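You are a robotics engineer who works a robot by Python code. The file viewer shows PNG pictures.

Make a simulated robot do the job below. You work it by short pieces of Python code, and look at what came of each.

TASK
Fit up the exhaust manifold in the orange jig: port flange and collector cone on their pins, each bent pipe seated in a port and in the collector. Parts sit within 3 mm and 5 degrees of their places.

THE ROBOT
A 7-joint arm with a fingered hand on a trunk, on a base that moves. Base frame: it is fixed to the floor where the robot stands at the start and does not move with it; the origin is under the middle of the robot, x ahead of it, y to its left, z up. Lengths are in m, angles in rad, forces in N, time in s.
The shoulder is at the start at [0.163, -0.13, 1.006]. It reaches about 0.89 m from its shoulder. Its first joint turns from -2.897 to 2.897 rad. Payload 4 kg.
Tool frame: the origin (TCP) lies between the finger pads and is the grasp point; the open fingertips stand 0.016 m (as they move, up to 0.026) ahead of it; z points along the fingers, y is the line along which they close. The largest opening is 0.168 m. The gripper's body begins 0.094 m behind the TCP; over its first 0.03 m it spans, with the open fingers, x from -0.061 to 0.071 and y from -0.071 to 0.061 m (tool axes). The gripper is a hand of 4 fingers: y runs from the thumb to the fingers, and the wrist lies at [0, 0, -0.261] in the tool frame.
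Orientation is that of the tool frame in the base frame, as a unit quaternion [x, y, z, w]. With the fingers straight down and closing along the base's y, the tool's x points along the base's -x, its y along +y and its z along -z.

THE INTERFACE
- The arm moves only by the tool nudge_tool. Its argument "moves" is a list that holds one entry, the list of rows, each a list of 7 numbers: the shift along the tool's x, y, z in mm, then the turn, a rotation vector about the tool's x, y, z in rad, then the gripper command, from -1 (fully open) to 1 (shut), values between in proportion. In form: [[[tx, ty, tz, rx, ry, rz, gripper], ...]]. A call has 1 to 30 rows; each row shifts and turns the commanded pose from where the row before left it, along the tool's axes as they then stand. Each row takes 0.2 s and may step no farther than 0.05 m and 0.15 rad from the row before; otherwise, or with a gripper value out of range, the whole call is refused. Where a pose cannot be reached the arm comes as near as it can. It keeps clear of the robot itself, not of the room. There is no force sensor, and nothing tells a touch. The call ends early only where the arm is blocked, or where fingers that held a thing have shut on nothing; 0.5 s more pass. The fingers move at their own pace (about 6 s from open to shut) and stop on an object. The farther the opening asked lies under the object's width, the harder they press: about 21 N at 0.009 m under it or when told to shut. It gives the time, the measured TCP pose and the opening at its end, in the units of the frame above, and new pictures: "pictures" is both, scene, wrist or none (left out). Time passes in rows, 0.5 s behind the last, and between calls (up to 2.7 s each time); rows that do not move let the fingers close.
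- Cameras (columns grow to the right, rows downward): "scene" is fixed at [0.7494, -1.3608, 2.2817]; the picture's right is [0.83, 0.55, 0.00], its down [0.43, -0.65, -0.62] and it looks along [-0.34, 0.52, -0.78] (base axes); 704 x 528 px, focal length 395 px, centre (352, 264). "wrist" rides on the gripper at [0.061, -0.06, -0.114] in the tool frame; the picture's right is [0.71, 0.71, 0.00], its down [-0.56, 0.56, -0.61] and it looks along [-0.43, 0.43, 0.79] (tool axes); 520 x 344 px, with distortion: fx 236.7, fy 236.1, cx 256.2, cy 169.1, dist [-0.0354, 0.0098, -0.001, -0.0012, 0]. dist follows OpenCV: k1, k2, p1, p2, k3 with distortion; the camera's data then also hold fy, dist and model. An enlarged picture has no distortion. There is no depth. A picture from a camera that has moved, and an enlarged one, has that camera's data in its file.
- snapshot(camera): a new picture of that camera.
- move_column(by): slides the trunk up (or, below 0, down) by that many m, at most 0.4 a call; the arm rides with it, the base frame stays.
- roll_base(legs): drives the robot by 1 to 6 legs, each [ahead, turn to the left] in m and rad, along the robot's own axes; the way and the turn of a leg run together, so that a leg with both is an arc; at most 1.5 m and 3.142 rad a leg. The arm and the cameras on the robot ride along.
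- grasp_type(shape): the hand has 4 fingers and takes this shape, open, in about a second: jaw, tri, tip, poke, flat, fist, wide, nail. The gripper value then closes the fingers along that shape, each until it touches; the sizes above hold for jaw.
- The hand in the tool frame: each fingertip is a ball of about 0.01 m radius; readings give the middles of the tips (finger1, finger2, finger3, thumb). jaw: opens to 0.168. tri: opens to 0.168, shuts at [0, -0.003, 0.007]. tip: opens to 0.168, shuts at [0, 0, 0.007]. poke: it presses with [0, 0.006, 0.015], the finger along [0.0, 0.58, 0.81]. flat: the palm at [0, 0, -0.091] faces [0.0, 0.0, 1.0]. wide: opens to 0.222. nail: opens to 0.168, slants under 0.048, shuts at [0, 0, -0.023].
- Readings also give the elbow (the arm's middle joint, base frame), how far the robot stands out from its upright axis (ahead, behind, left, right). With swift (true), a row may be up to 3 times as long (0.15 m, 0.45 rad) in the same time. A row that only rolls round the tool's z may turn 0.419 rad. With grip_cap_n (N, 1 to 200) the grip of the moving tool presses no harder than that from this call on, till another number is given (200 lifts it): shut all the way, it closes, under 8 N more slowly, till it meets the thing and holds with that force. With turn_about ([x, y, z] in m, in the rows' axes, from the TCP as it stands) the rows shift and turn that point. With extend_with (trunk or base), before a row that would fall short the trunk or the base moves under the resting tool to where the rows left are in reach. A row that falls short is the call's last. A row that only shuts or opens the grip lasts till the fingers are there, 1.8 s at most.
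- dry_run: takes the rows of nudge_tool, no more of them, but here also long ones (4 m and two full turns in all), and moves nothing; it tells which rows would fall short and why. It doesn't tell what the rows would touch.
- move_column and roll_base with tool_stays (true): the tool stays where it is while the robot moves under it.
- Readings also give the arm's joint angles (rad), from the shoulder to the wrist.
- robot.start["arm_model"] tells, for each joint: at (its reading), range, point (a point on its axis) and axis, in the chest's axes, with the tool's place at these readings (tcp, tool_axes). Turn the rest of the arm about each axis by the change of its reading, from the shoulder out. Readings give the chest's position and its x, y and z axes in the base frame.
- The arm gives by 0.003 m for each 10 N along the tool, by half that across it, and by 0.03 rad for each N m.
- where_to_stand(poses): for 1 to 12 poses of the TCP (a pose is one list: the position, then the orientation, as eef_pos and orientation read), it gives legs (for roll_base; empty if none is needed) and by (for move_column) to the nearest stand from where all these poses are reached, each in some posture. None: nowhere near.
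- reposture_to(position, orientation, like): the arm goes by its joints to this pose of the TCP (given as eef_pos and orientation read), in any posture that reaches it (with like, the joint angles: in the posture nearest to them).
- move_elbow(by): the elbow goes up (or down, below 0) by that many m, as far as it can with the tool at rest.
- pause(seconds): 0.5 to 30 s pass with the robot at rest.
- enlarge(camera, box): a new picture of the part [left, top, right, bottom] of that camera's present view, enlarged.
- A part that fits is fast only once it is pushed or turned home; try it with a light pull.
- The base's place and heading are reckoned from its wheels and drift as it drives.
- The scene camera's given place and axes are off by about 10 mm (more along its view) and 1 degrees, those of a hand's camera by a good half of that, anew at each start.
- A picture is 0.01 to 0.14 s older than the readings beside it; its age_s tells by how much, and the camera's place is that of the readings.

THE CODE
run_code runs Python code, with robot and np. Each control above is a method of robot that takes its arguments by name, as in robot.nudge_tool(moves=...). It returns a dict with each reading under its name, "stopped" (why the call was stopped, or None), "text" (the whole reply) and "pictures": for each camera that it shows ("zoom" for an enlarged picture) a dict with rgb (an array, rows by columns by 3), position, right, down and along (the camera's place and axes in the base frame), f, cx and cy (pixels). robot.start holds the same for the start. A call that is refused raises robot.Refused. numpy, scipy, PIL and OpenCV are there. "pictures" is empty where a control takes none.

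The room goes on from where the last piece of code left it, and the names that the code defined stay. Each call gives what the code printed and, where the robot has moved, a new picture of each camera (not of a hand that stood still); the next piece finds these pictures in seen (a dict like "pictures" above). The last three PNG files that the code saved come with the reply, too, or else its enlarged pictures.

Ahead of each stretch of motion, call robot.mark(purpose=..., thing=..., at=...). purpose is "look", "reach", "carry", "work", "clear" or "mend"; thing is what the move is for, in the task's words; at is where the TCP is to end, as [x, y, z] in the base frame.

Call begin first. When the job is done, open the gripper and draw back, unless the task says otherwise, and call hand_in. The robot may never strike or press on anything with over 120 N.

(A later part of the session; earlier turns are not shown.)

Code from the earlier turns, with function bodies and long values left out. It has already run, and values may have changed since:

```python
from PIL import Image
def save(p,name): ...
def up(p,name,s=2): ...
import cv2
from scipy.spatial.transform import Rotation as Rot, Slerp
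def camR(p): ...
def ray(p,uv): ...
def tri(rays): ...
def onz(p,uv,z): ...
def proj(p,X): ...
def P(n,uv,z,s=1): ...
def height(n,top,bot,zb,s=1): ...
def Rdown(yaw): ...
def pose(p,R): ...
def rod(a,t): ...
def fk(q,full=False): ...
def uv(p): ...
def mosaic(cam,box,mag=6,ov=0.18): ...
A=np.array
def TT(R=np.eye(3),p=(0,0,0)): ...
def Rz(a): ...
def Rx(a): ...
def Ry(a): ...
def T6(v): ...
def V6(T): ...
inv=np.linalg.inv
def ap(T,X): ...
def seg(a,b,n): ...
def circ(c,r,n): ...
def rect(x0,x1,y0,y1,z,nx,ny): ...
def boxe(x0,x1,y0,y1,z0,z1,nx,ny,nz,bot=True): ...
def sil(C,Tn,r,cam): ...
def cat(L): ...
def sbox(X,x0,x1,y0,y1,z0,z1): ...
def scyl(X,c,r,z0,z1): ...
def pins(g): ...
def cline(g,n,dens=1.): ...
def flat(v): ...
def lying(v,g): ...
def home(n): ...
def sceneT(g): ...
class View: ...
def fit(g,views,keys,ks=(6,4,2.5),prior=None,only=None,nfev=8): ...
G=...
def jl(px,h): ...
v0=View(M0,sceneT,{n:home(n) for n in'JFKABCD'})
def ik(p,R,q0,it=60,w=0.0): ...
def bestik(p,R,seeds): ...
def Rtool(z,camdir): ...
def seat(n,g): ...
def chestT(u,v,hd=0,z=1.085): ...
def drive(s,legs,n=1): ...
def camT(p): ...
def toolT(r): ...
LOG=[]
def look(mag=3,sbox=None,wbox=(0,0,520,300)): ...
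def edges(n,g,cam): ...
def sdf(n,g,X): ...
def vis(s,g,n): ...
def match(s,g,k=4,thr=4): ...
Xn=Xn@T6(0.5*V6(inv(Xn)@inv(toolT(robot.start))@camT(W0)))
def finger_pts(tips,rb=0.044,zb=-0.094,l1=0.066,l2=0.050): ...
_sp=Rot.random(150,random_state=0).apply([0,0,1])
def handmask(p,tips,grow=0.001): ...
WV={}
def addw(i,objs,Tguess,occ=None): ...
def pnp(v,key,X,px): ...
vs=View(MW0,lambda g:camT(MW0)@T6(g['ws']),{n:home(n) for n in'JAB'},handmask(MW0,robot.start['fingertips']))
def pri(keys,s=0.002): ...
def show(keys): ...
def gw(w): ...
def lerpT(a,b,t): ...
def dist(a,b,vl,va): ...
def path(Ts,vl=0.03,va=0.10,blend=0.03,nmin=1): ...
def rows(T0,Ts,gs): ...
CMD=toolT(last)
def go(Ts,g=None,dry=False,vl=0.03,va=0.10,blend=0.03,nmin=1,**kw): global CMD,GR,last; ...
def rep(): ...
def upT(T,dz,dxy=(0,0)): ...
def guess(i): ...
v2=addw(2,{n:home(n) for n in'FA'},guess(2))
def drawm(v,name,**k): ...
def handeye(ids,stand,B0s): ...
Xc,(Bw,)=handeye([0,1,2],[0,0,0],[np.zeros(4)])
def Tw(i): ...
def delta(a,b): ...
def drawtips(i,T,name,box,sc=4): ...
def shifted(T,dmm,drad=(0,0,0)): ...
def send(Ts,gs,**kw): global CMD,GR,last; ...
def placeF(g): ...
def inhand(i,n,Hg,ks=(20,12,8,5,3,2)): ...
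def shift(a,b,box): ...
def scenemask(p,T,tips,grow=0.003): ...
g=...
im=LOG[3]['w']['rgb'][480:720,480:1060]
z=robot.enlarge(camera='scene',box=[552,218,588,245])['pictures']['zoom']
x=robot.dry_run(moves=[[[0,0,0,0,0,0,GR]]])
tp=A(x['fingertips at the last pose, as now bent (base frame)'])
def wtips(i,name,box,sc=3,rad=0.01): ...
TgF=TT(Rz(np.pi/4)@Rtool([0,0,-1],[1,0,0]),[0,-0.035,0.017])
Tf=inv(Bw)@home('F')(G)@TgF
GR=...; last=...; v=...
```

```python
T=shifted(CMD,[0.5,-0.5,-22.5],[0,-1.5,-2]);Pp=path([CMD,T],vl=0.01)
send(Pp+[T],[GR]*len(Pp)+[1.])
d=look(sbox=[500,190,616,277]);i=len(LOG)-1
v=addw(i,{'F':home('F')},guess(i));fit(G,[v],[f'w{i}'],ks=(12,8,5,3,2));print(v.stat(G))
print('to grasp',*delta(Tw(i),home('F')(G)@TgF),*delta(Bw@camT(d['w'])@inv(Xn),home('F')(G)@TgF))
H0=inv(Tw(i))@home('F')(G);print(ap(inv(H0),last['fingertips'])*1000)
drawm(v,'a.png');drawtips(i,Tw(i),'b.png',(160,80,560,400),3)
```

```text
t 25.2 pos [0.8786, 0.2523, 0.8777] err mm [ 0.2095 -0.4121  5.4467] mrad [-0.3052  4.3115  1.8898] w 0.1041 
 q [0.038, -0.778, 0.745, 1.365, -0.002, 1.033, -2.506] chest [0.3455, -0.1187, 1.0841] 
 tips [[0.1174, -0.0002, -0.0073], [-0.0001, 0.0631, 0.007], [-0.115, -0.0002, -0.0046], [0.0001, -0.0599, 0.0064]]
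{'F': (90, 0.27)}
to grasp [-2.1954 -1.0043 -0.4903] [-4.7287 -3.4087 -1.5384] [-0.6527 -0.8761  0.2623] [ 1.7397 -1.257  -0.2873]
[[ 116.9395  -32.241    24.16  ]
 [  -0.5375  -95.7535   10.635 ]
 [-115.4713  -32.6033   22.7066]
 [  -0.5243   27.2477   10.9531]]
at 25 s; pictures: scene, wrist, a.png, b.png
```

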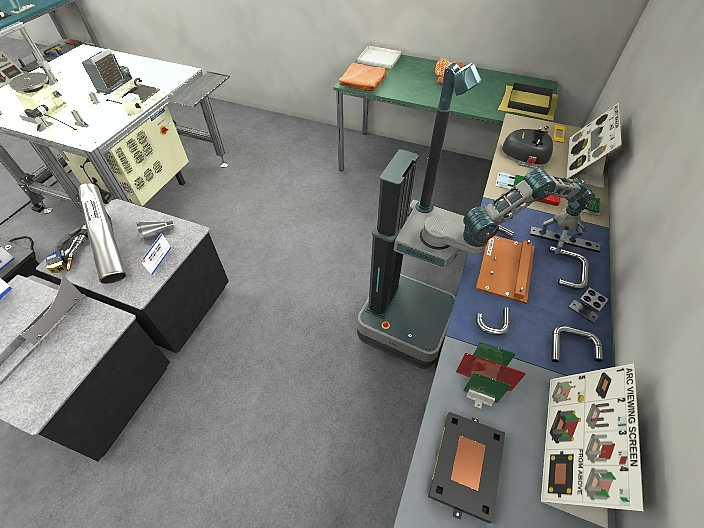

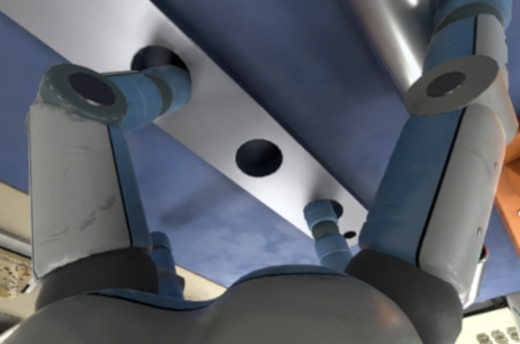

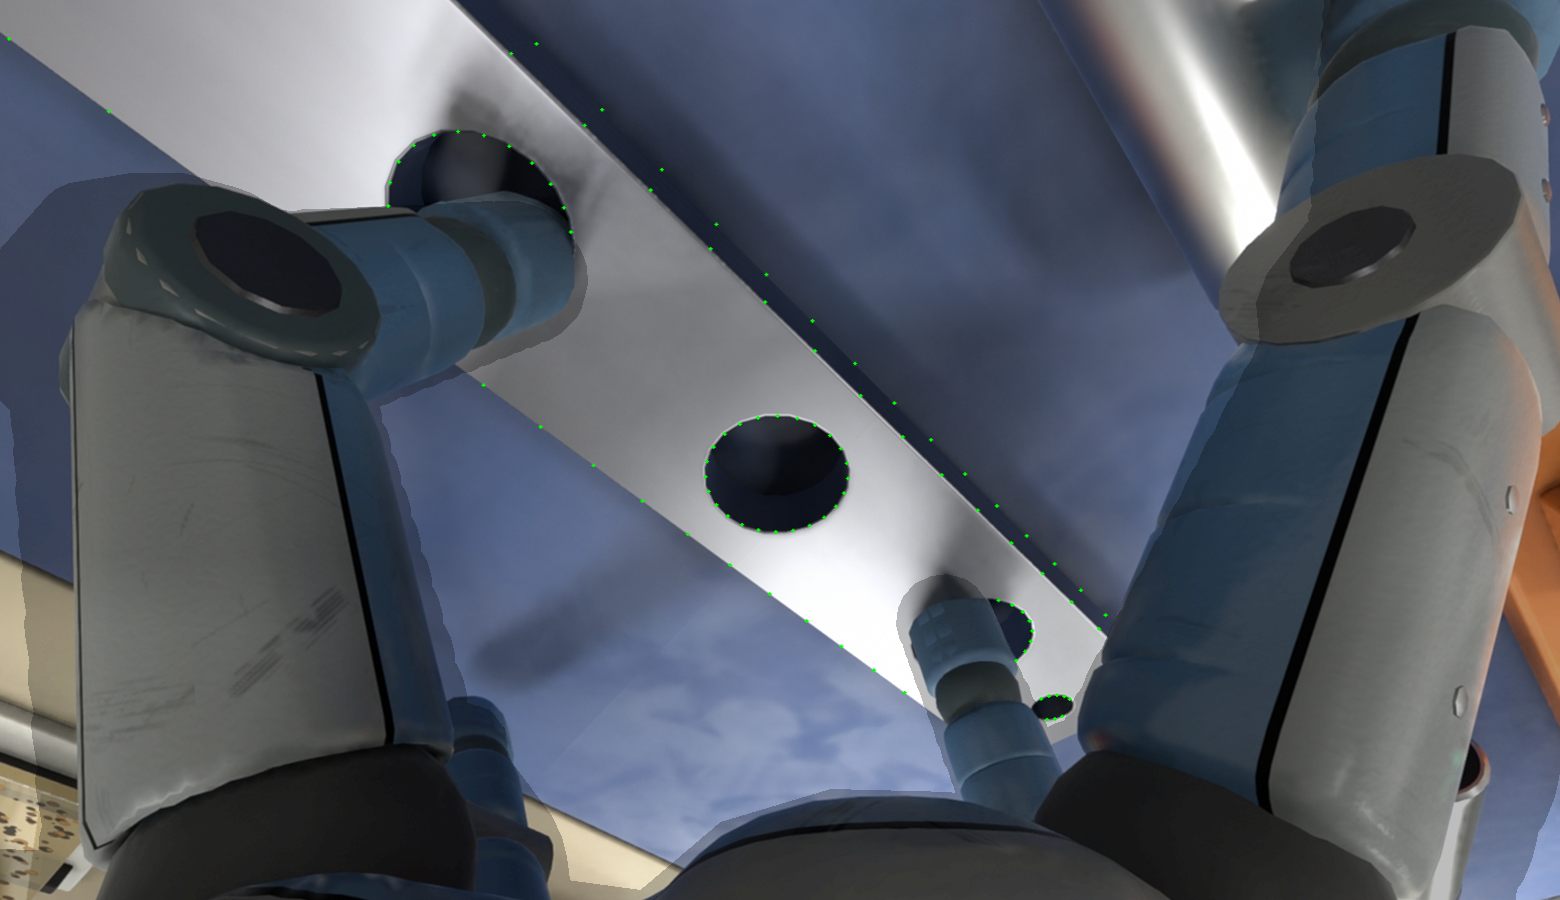

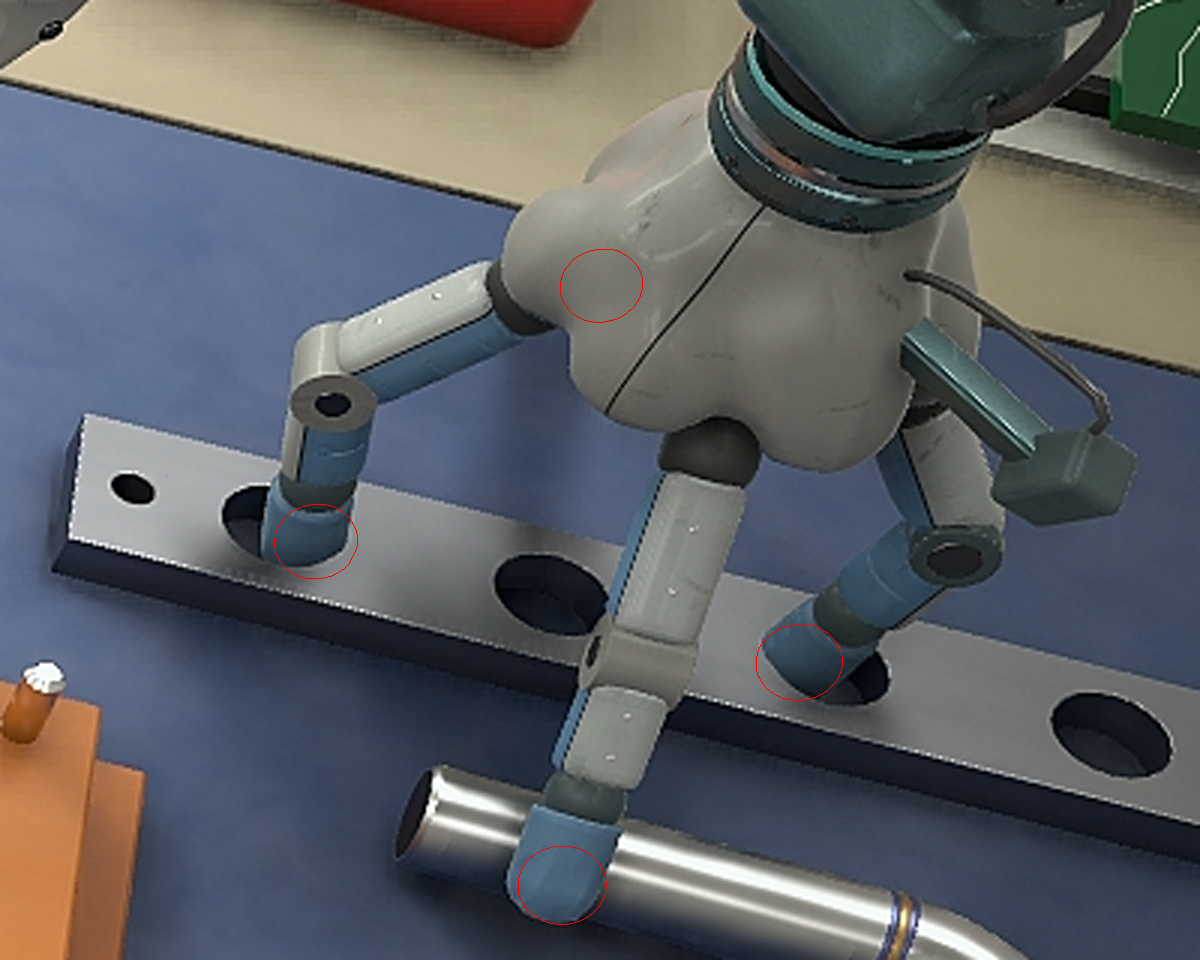

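```python
Tp=inv(Bw)@placeF(G)@TgF
robot.mark(purpose='carry',thing='port flange',at=[float(x) for x in Tp[:3,3]])
go([shifted(CMD,[0,0,22])],vl=0.007)
d=look(sbox=[500,200,616,287]);i=len(LOG)-1
HF,v=inhand(i,'F',H0);drawm(v,'a.png',sc=0.7);up(d['s'],'b.png');print(ap(inv(HF),last['fingertips'])*1000)
```

```text
STOPPED t: 27.0
eef_pos: [0.88, 0.2524, 0.8949]
orientation: [0.78, -0.626, 0.0, 0.001]
width: 0.0555
shape: tip
fingertips: [[0.111, 0.0002, -0.0021], [0.0001, 0.0254, 0.0009], [-0.1019, -0.0005, 0.0029], [-0.0006, -0.0315, 0.0034]]
joint angles: [0.035, -0.773, 0.71, 1.356, 0.003, 1.077, -2.512]
elbow: [0.7012, 0.0501, 1.2616]
joints allow a turn about the tool's z of: [5.76, -0.524]
trunk travel left (down, up): [-0.569, 0.021]
robot x, y, heading: [0.3468, -0.119, 0.116]
stands out: [0.662, 0.258, 0.424, 0.267]
chest position: [0.346, -0.1182, 1.0842]
chest axes: [[0.9935, 0.1137, -0.0001], [-0.1137, 0.9935, -0.0002], [0.0, 0.0002, 1.0]]
stopped in row 6: the held thing left the tool; the commanded pose is now the measured one
in hand change [  1.8699   4.0826   6.1311  53.7812 254.1613 -10.7485] sd [0.0576 0.0646 0.1537 1.5253 2.9374 0.4917] {'F': (43, 0.14)}
[[ 102.0511  -34.1307   41.7079]
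 [  -4.569   -61.523    12.9911]
 [-103.053   -37.6789  -15.4902]
 [  -4.9018   -4.8652    7.1493]]
at 29 s; pictures: scene, wrist, a.png, b.png
```

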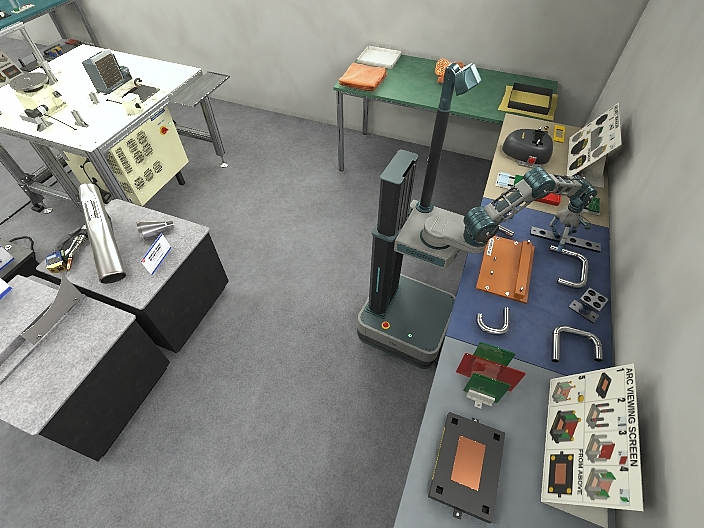

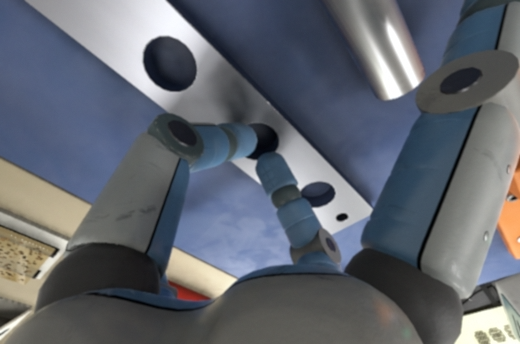

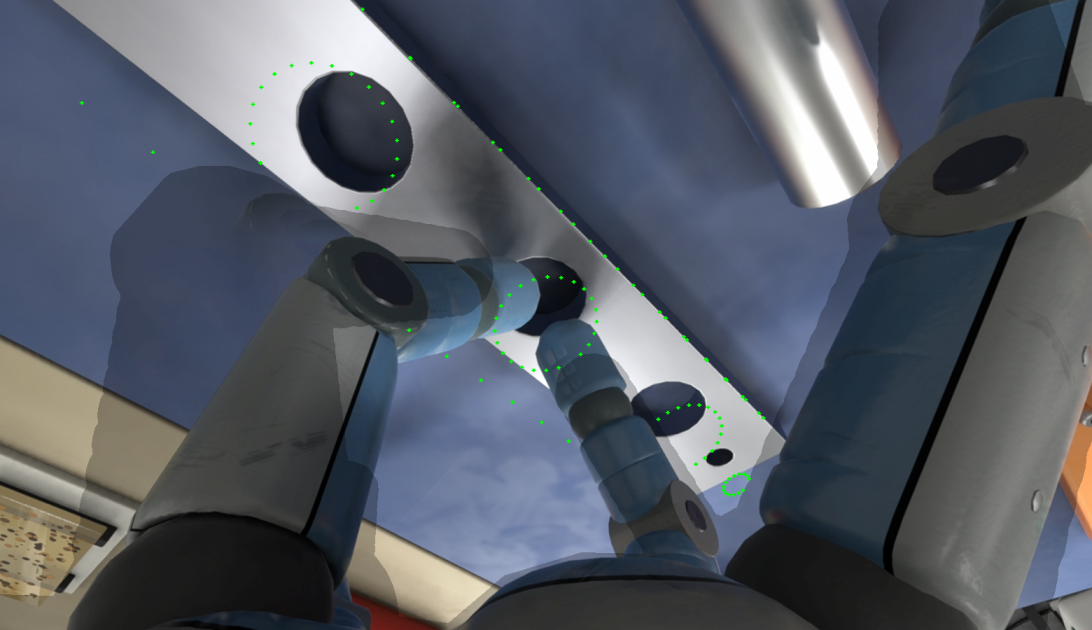

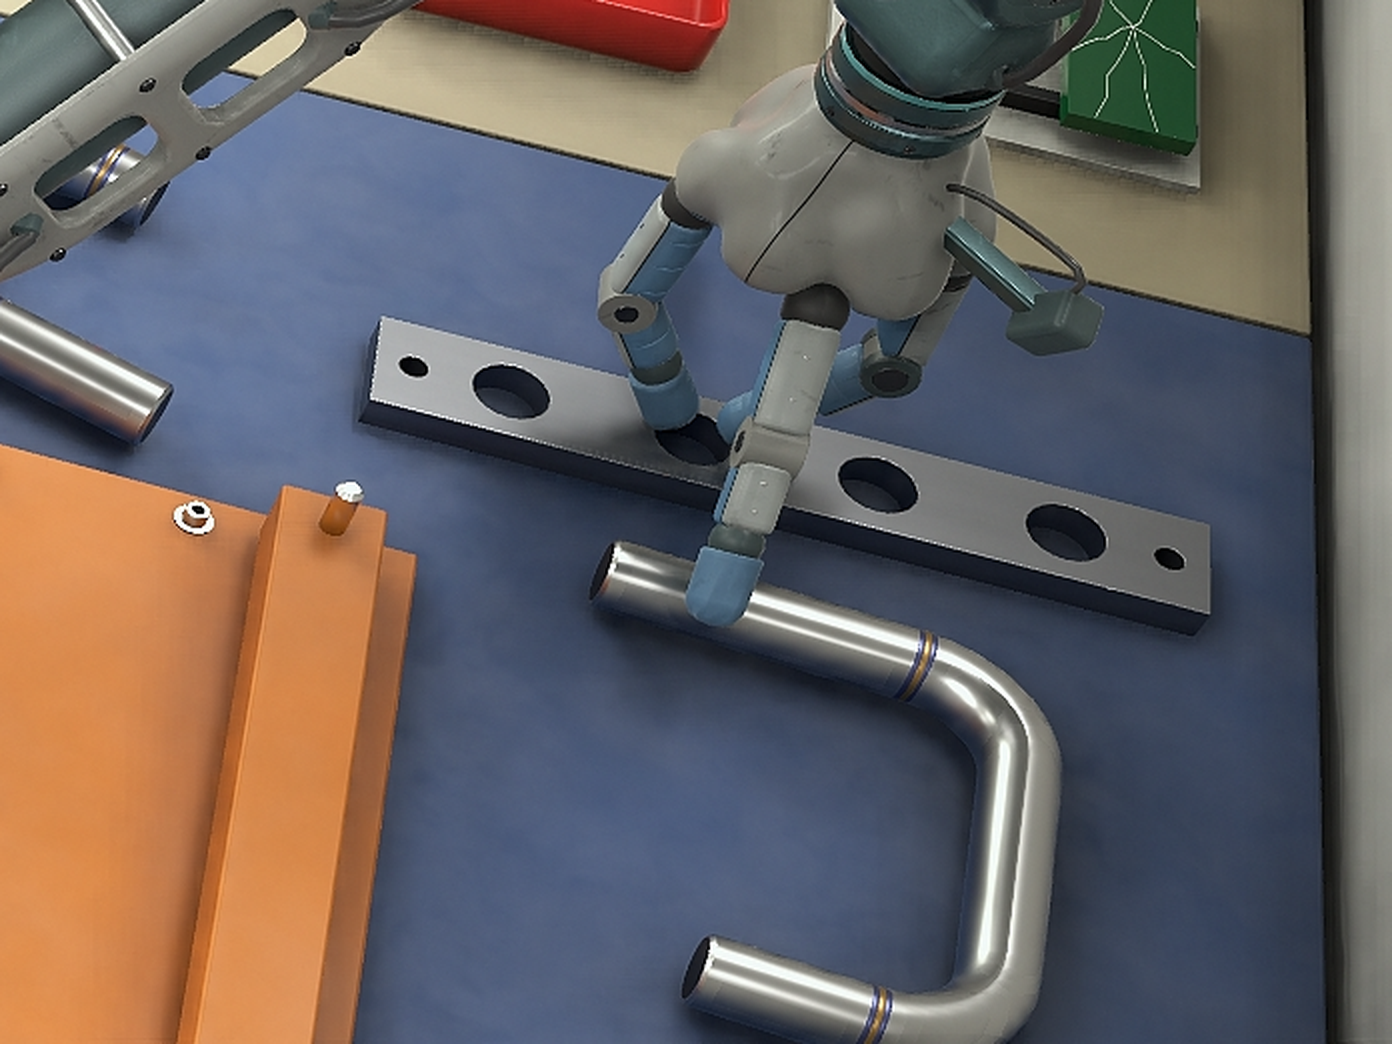

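```python
def nowtips():
    x=robot.dry_run(moves=[[[0,0,0,0,0,0,GR]]]);return ap(inv(CMD),A(x['fingertips at the last pose, as now bent (base frame)']))
def Tk(i): return Bw@camT(LOG[i]['w'])@inv(Xn)
nver={}
def moved(n):
    k=f'T{n}_{nver.get(n,0)}';nver[n]=nver.get(n,0)+1;G[k]=G['T'+n].copy()
    for vv in [v0,vs,*WV.values()]:
        if n in vv.objs and np.allclose(vv.objs[n](G),home(n)(G)): vv.objs[n]=(lambda g,k=k:flat(g[k])) if n in'FK' else (lambda g,k=k:lying(g[k],g))
def refit(i,ns,ks=(8,6,4,2)):
    for n in ns: moved(n)
    old={n:G['T'+n].copy() for n in ns};s=View(LOG[i]['s'],sceneT,{n:home(n) for n in ns},scenemask(LOG[i]['s'],Tk(i),LOG[i]['r']['fingertips']))
    fit(G,[s],['T'+n for n in ns],ks=ks);print({n:(G['T'+n]-old[n])*1000 for n in ns},s.stat(G));return s
LOG[i]['r']['fingertips']=nowtips().tolist();print(nowtips())
s=refit(i,'FB');drawm(s,'c.png',sc=2)
TgF=TT(Rz(np.pi/4)@Rtool([0,0,-1],[1,0,0]),[0,0,0.017])
Tf=inv(Bw)@home('F')(G)@TgF
robot.mark(purpose='mend',thing='port flange',at=[float(x) for x in Tf[:3,3]])
if go([upT(Tf,0.04)],g=gw(.06),vl=0.02):
    last=robot.grasp_type(shape='jaw');GR=-1.;rep()
    if go([upT(Tf,0.02)],g=gw(.058),nmin=16):
        d=look(sbox=[500,200,616,287]);i=len(LOG)-1
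        v=addw(i,{'F':home('F')},guess(i));fit(G,[v],[f'w{i}'],ks=(12,8,5,3,2));print(v.stat(G))
        print('to grasp',*delta(Tw(i),home('F')(G)@TgF),*delta(Tk(i),home('F')(G)@TgF))
        drawm(v,'a.png');drawtips(i,Tw(i),'b.png',(200,0,600,320),3)
```

```text
[[ 0.1232  0.0007 -0.0139]
 [-0.0005  0.0132  0.0069]
 [-0.1248  0.001  -0.0133]
 [-0.0002 -0.0113  0.0069]]
{'F': array([ 0.8438, -0.2086, -3.464 ]), 'B': array([  1.0125,   2.6446, -39.7383])} {'F': (199, 0.07), 'B': (128, 0.63)}
t 29.8 pos [0.9106, 0.2609, 0.9152] err mm [-2.303   0.3191  0.4467] mrad [-2.8117 -0.3032  3.3541] w 0.0588 
 q [-0.03, -0.653, 0.777, 1.169, 0.003, 1.199, -2.567] chest [0.346, -0.1183, 1.0841] 
 tips [[0.1235, 0.0003, -0.0131], [-0.0002, 0.0388, 0.0068], [-0.1237, 0.0005, -0.0131], [0.0003, -0.039, 0.0069]]
t 30.7 pos [0.9108, 0.261, 0.9151] err mm [-2.103   0.4191  0.3467] mrad [-2.8117 -0.3032  3.3541] w 0.1671 
 q [-0.03, -0.653, 0.777, 1.169, 0.005, 1.197, -2.567] chest [0.346, -0.1183, 1.0841] 
 tips [[0.0938, 0.0, 0.0057], [-0.0001, 0.0922, 0.0055], [-0.0941, -0.0002, 0.0055], [-0.0003, -0.092, 0.0073]]
t 35.8 pos [0.9123, 0.2609, 0.8965] err mm [-0.603   0.3191  1.7467] mrad [-1.2543 -1.5575  3.3541] w 0.058 
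 q [-0.023, -0.661, 0.801, 1.192, 0.005, 1.148, -2.566] chest [0.346, -0.1184, 1.0841] 
 tips [[0.0392, -0.0004, 0.0074], [0.0001, 0.0375, 0.0072], [-0.0384, 0.001, 0.0071], [-0.0009, -0.0389, 0.0067]]
{'F': (79, 0.24)}
to grasp [  0.2554  -0.6601 -20.3239] [ 3.1895  2.0462 -4.1913] [  0.9614  -0.8858 -19.6728] [ 0.8355 -1.1623 -4.0251]
at 36 s; pictures: scene, wrist, c.png, a.png, b.png
```

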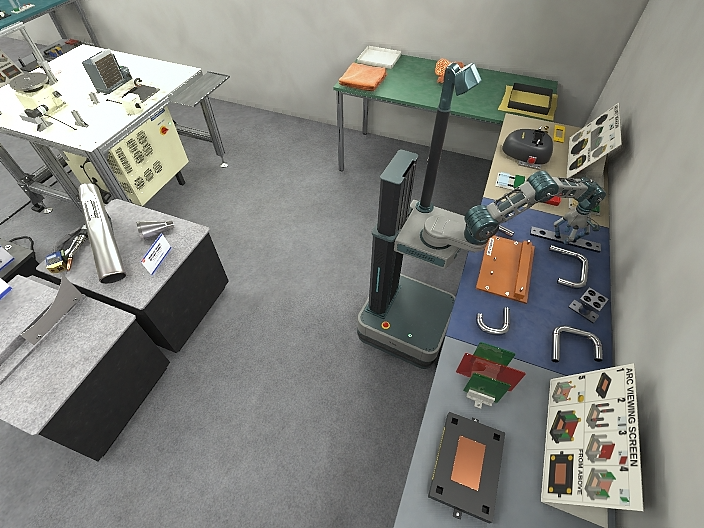

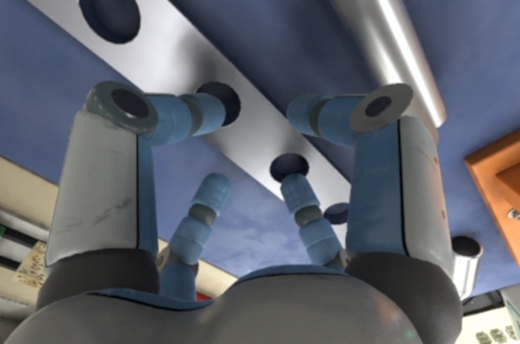

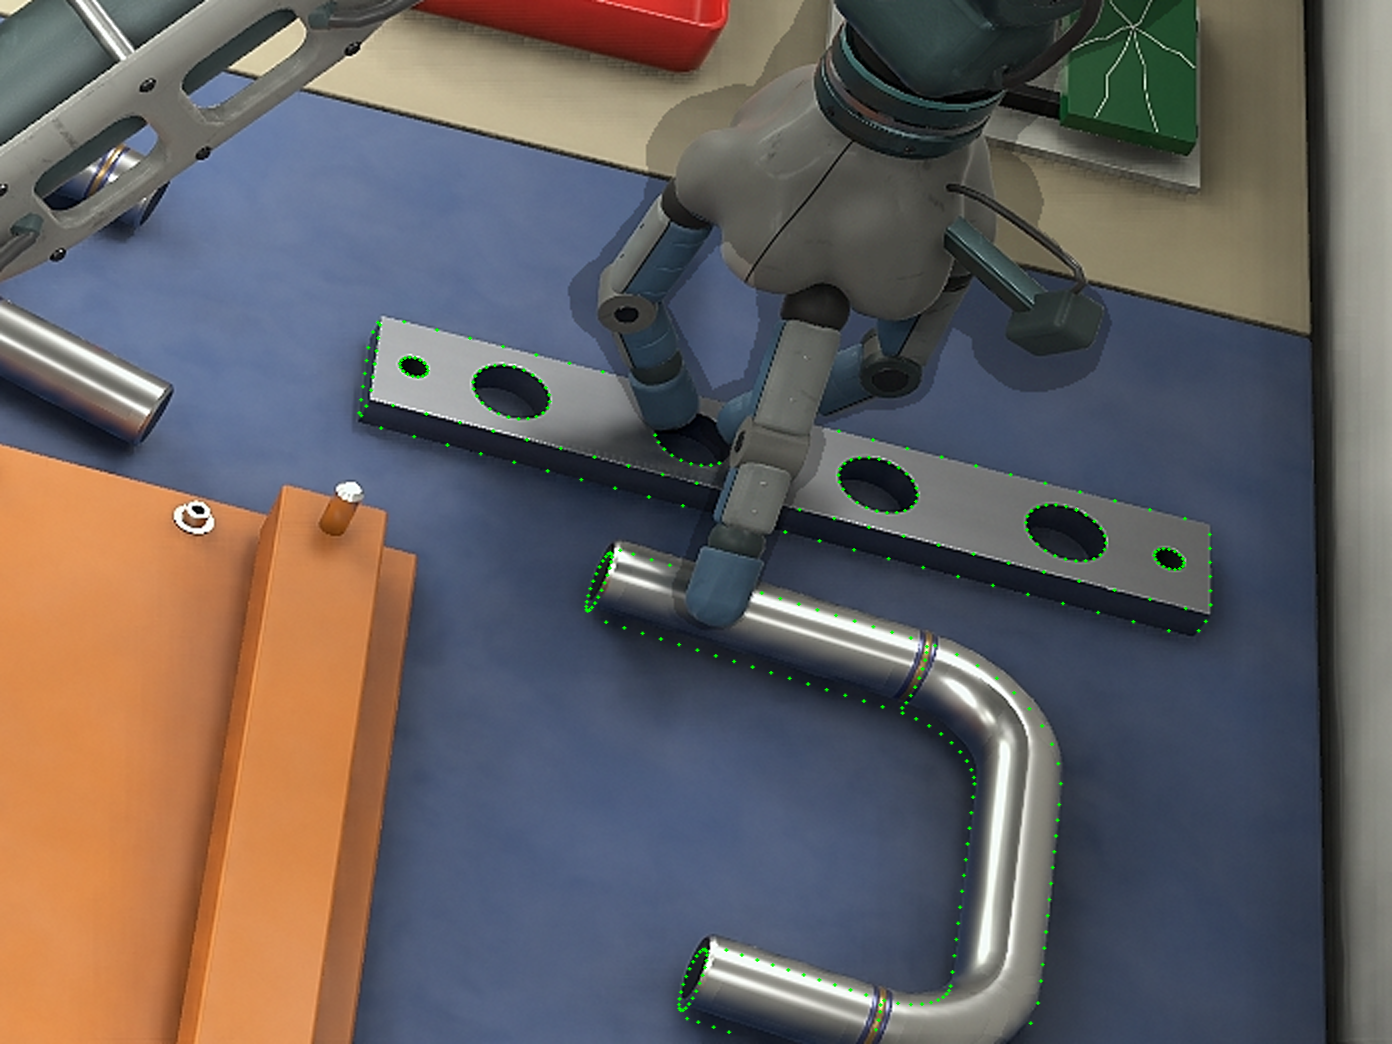

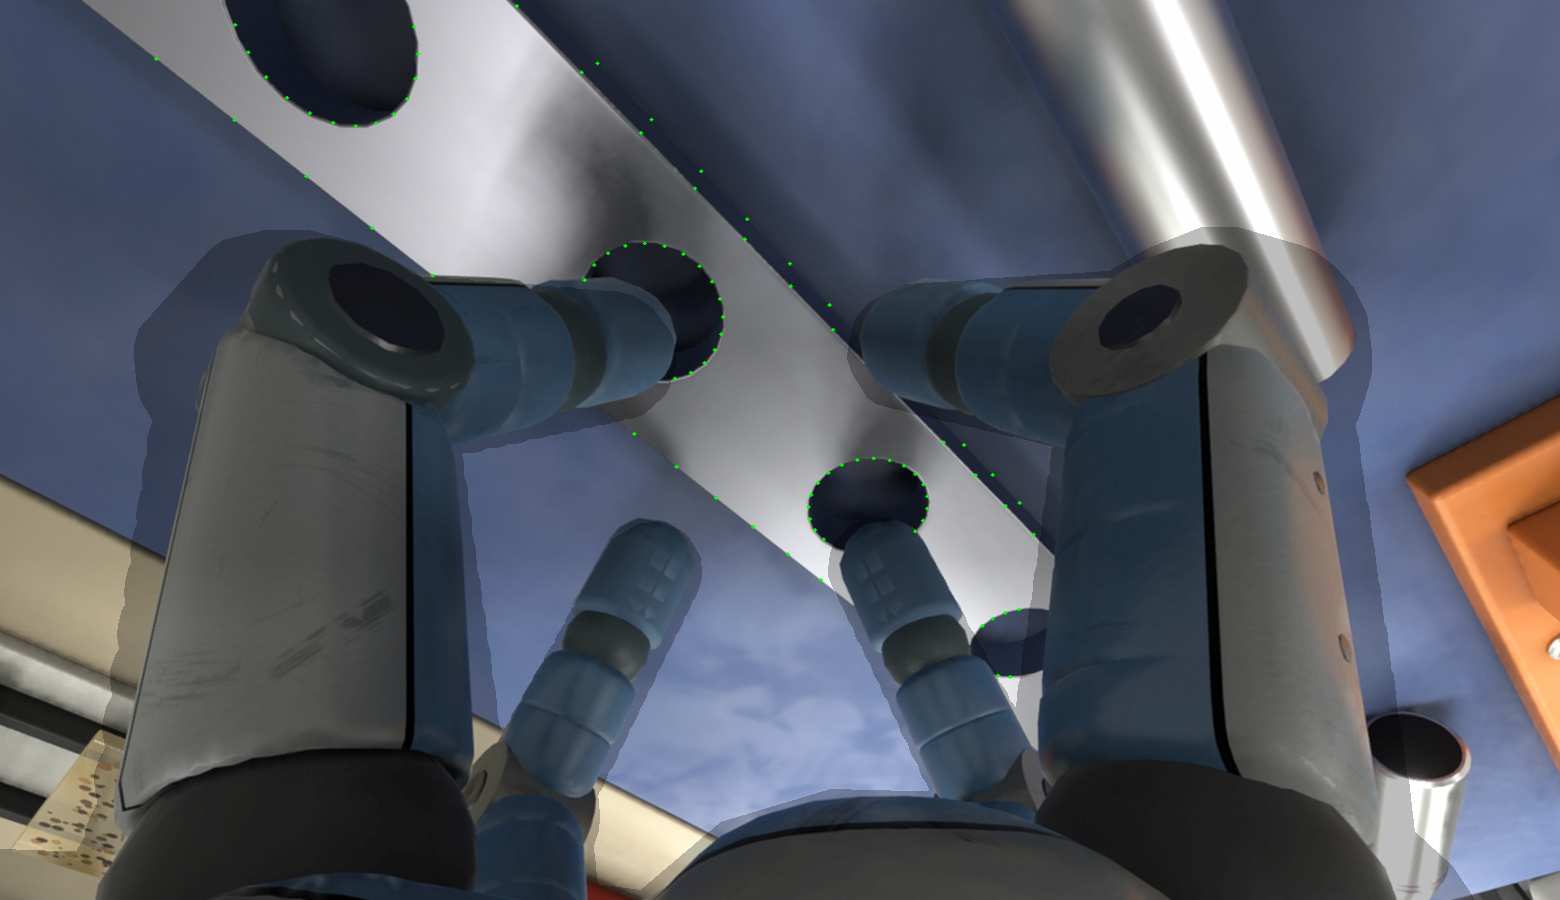

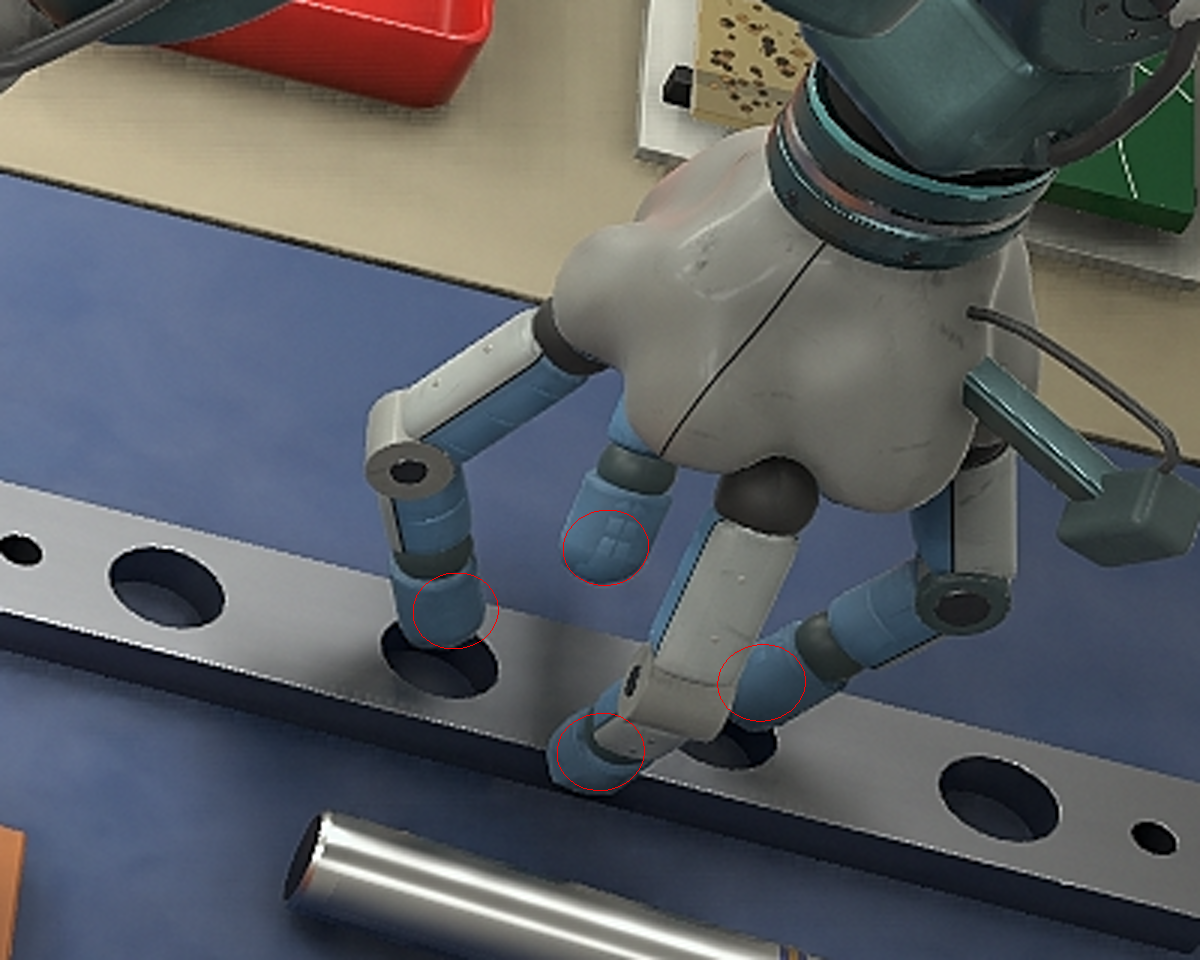

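```python
T=shifted(CMD,[1.2,-0.5,-23],[2,0,-4]);Pp=path([CMD,T],vl=0.01)
send(Pp+[T],[GR]*(len(Pp)-2)+[gw(.053)]*2+[1.],grip_cap_n=11)
def both(i,n,objs,Tobj,ks=(12,8,5,3,2),occ=None):
    # pose of the held part in the world from the scene camera, and in the hand from the wrist camera
    pass
d=look(sbox=[500,200,616,287]);i=len(LOG)-1
s=refit(i,'F')
v=addw(i,{'F':home('F')},guess(i));fit(G,[v],[f'w{i}'],ks=(12,8,5,3,2));print(v.stat(G))
print('to grasp',*delta(Tw(i),home('F')(G)@TgF),*delta(Tk(i),home('F')(G)@TgF))
H0=inv(Tw(i))@home('F')(G);print(ap(inv(H0),last['fingertips'])*1000)
drawm(v,'a.png');drawtips(i,Tw(i),'b.png',(200,0,600,320),3)
```

```text
t 37.6 pos [0.9135, 0.2596, 0.8759] err mm [-0.603  -0.4809  4.1467] mrad [-1.4046 -5.6221 -1.0891] w 0.0506 
 q [-0.019, -0.667, 0.834, 1.208, 0.01, 1.098, -2.562] chest [0.3451, -0.1185, 1.0852] 
 tips [[0.0325, 0.0003, 0.0048], [0.0, 0.0272, 0.0043], [-0.0307, 0.0001, 0.0051], [-0.0003, -0.0276, 0.0044]]
{'F': array([ 0.0005,  0.0023, -0.1077])} {'F': (171, 0.08)}
{'F': (53, 0.27)}
to grasp [-0.8242 -0.0953 -0.4576] [1.5831 4.5156 3.9292] [ 0.093  -0.8066 -0.5827] [0.624  4.4257 2.8278]
[[ 32.5957   0.4169  12.7381]
 [ -0.0108 -26.3568  13.0469]
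 [-30.6021   0.8668  12.2801]
 [ -0.0955  28.4439  13.1693]]
at 38 s; pictures: scene, wrist, a.png, b.png
```

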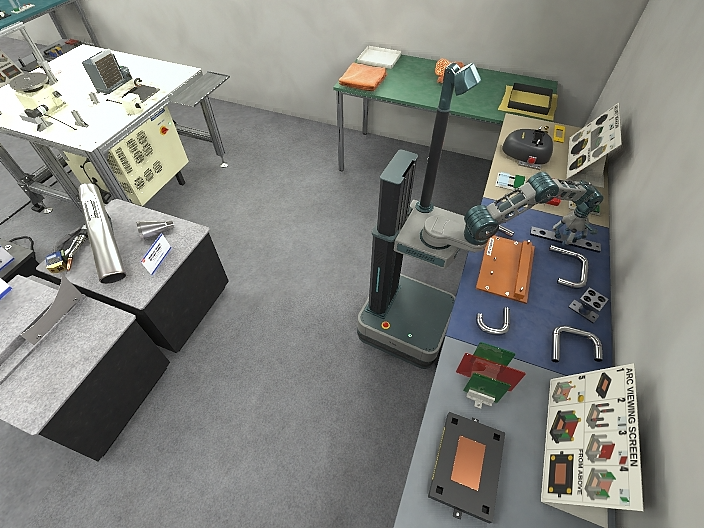

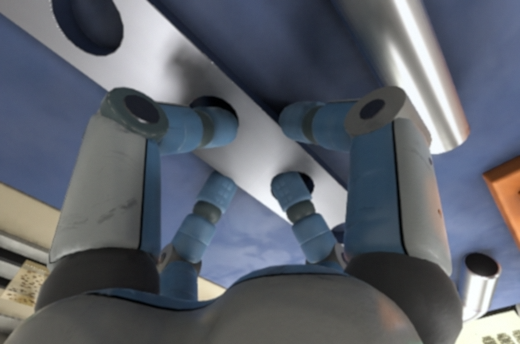

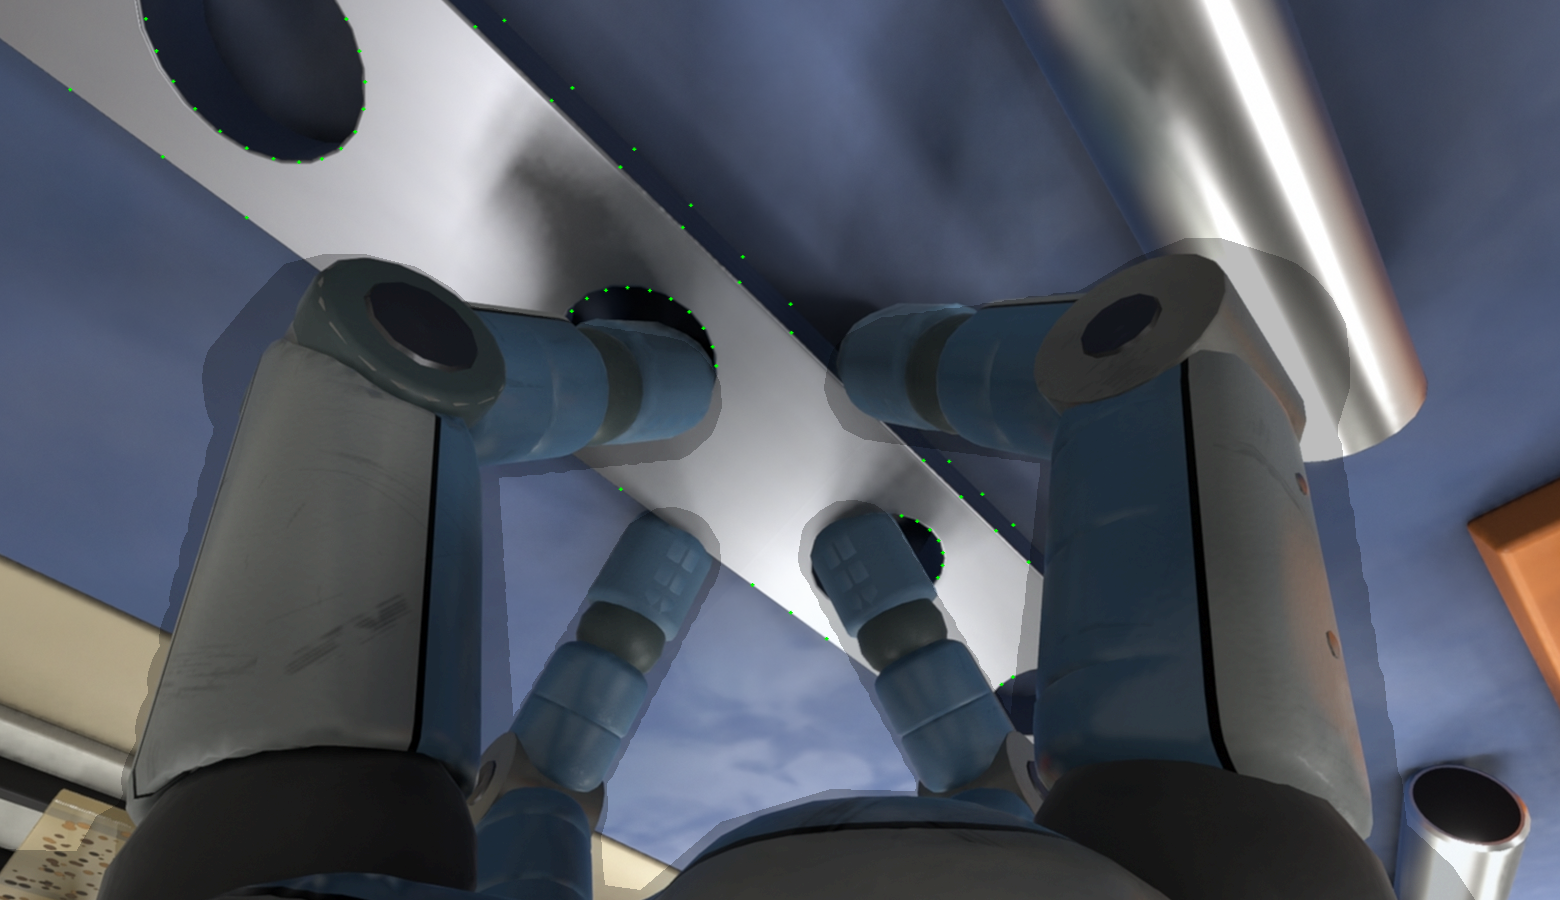

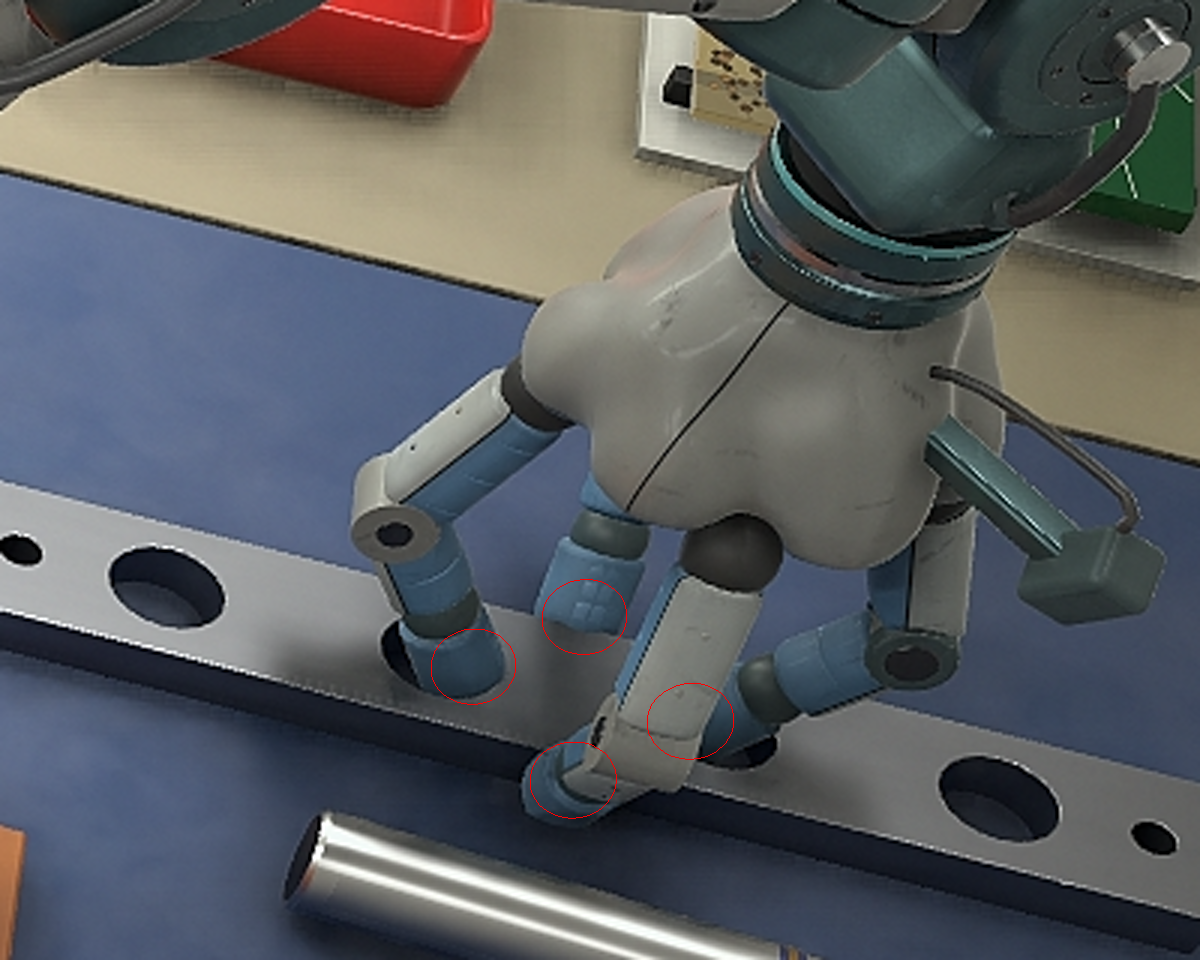

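```python
def held(i,n,Hg,ks=(12,8,5,3,2),occ=None,sks=(6,4,3,2)):
    H,v=inhand(i,n,Hg,ks);G['tmp2']=np.zeros(6);T0=Tk(i)@H
    s=View(LOG[i]['s'],sceneT,{n:lambda g:T0@T6(g['tmp2'])},scenemask(LOG[i]['s'],Tk(i),LOG[i]['r']['fingertips']),occ=occ)
    sd=fit(G,[s],['tmp2'],ks=sks,prior=lambda h:np.r_[h['tmp2'][:3]/0.0007,h['tmp2'][3:]/0.004]);print('scene corr',G['tmp2']*1000,s.stat(G))
    return H,T0@T6(G['tmp2']),v,s
Tp=inv(Bw)@placeF(G)@TgF
robot.mark(purpose='carry',thing='port flange',at=[float(x) for x in Tp[:3,3]])
send([shifted(CMD,[0,0,4]),shifted(CMD,[0,0,9])],1.)
d=look(sbox=[500,200,616,287]);i=len(LOG)-1;print(nowtips())
HF,TF,v,s=held(i,'F',H0);print('flange moved',V6(inv(home('F')(G))@TF)*1000);print(ap(inv(HF),last['fingertips'])*1000);print('hand',*delta(Tk(i-1),Tk(i)))
drawm(v,'a.png');drawm(s,'b.png',sc=2)
```

```text
t 38.2 pos [0.9137, 0.259, 0.8765] err mm [-0.403  -1.0809 -4.2533] mrad [-4.8132 -0.2954  1.7296] w 0.0508 
 q [-0.017, -0.667, 0.827, 1.213, 0.007, 1.101, -2.56] chest [0.3477, -0.1178, 1.0852] 
 tips [[0.0327, -0.0005, 0.0051], [0.0, 0.0272, 0.0043], [-0.0314, 0.0, 0.005], [-0.0003, -0.0276, 0.0044]]
[[ 0.0316  0.0007  0.0047]
 [-0.0007  0.0276  0.0037]
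 [-0.0327  0.0003  0.0048]
 [-0.0002 -0.0275  0.0038]]
in hand change [-0.3166  0.0504 -0.5972  7.3374  0.7621 -2.3182] sd [0.067  0.0393 0.0733 1.2647 3.1257 0.7375] {'F': (53, 0.21)}
scene corr [ 0.1863  0.6195  0.0596 -1.7009  1.2635  0.3673] {'F': (170, 0.07)}
flange moved [-0.5034  0.1556 -0.4202  1.6313  2.0295 -1.759 ]
[[ 33.1034   1.3394  13.0552]
 [  0.3565 -26.3056  13.8378]
 [-30.9973   0.942   12.9455]
 [  0.1448  28.4942  13.5579]]
hand [ 0.4054 -0.441  -0.0129] [-1.8185  3.8238 -0.9109]
at 38 s; pictures: scene, wrist, a.png, b.png
```

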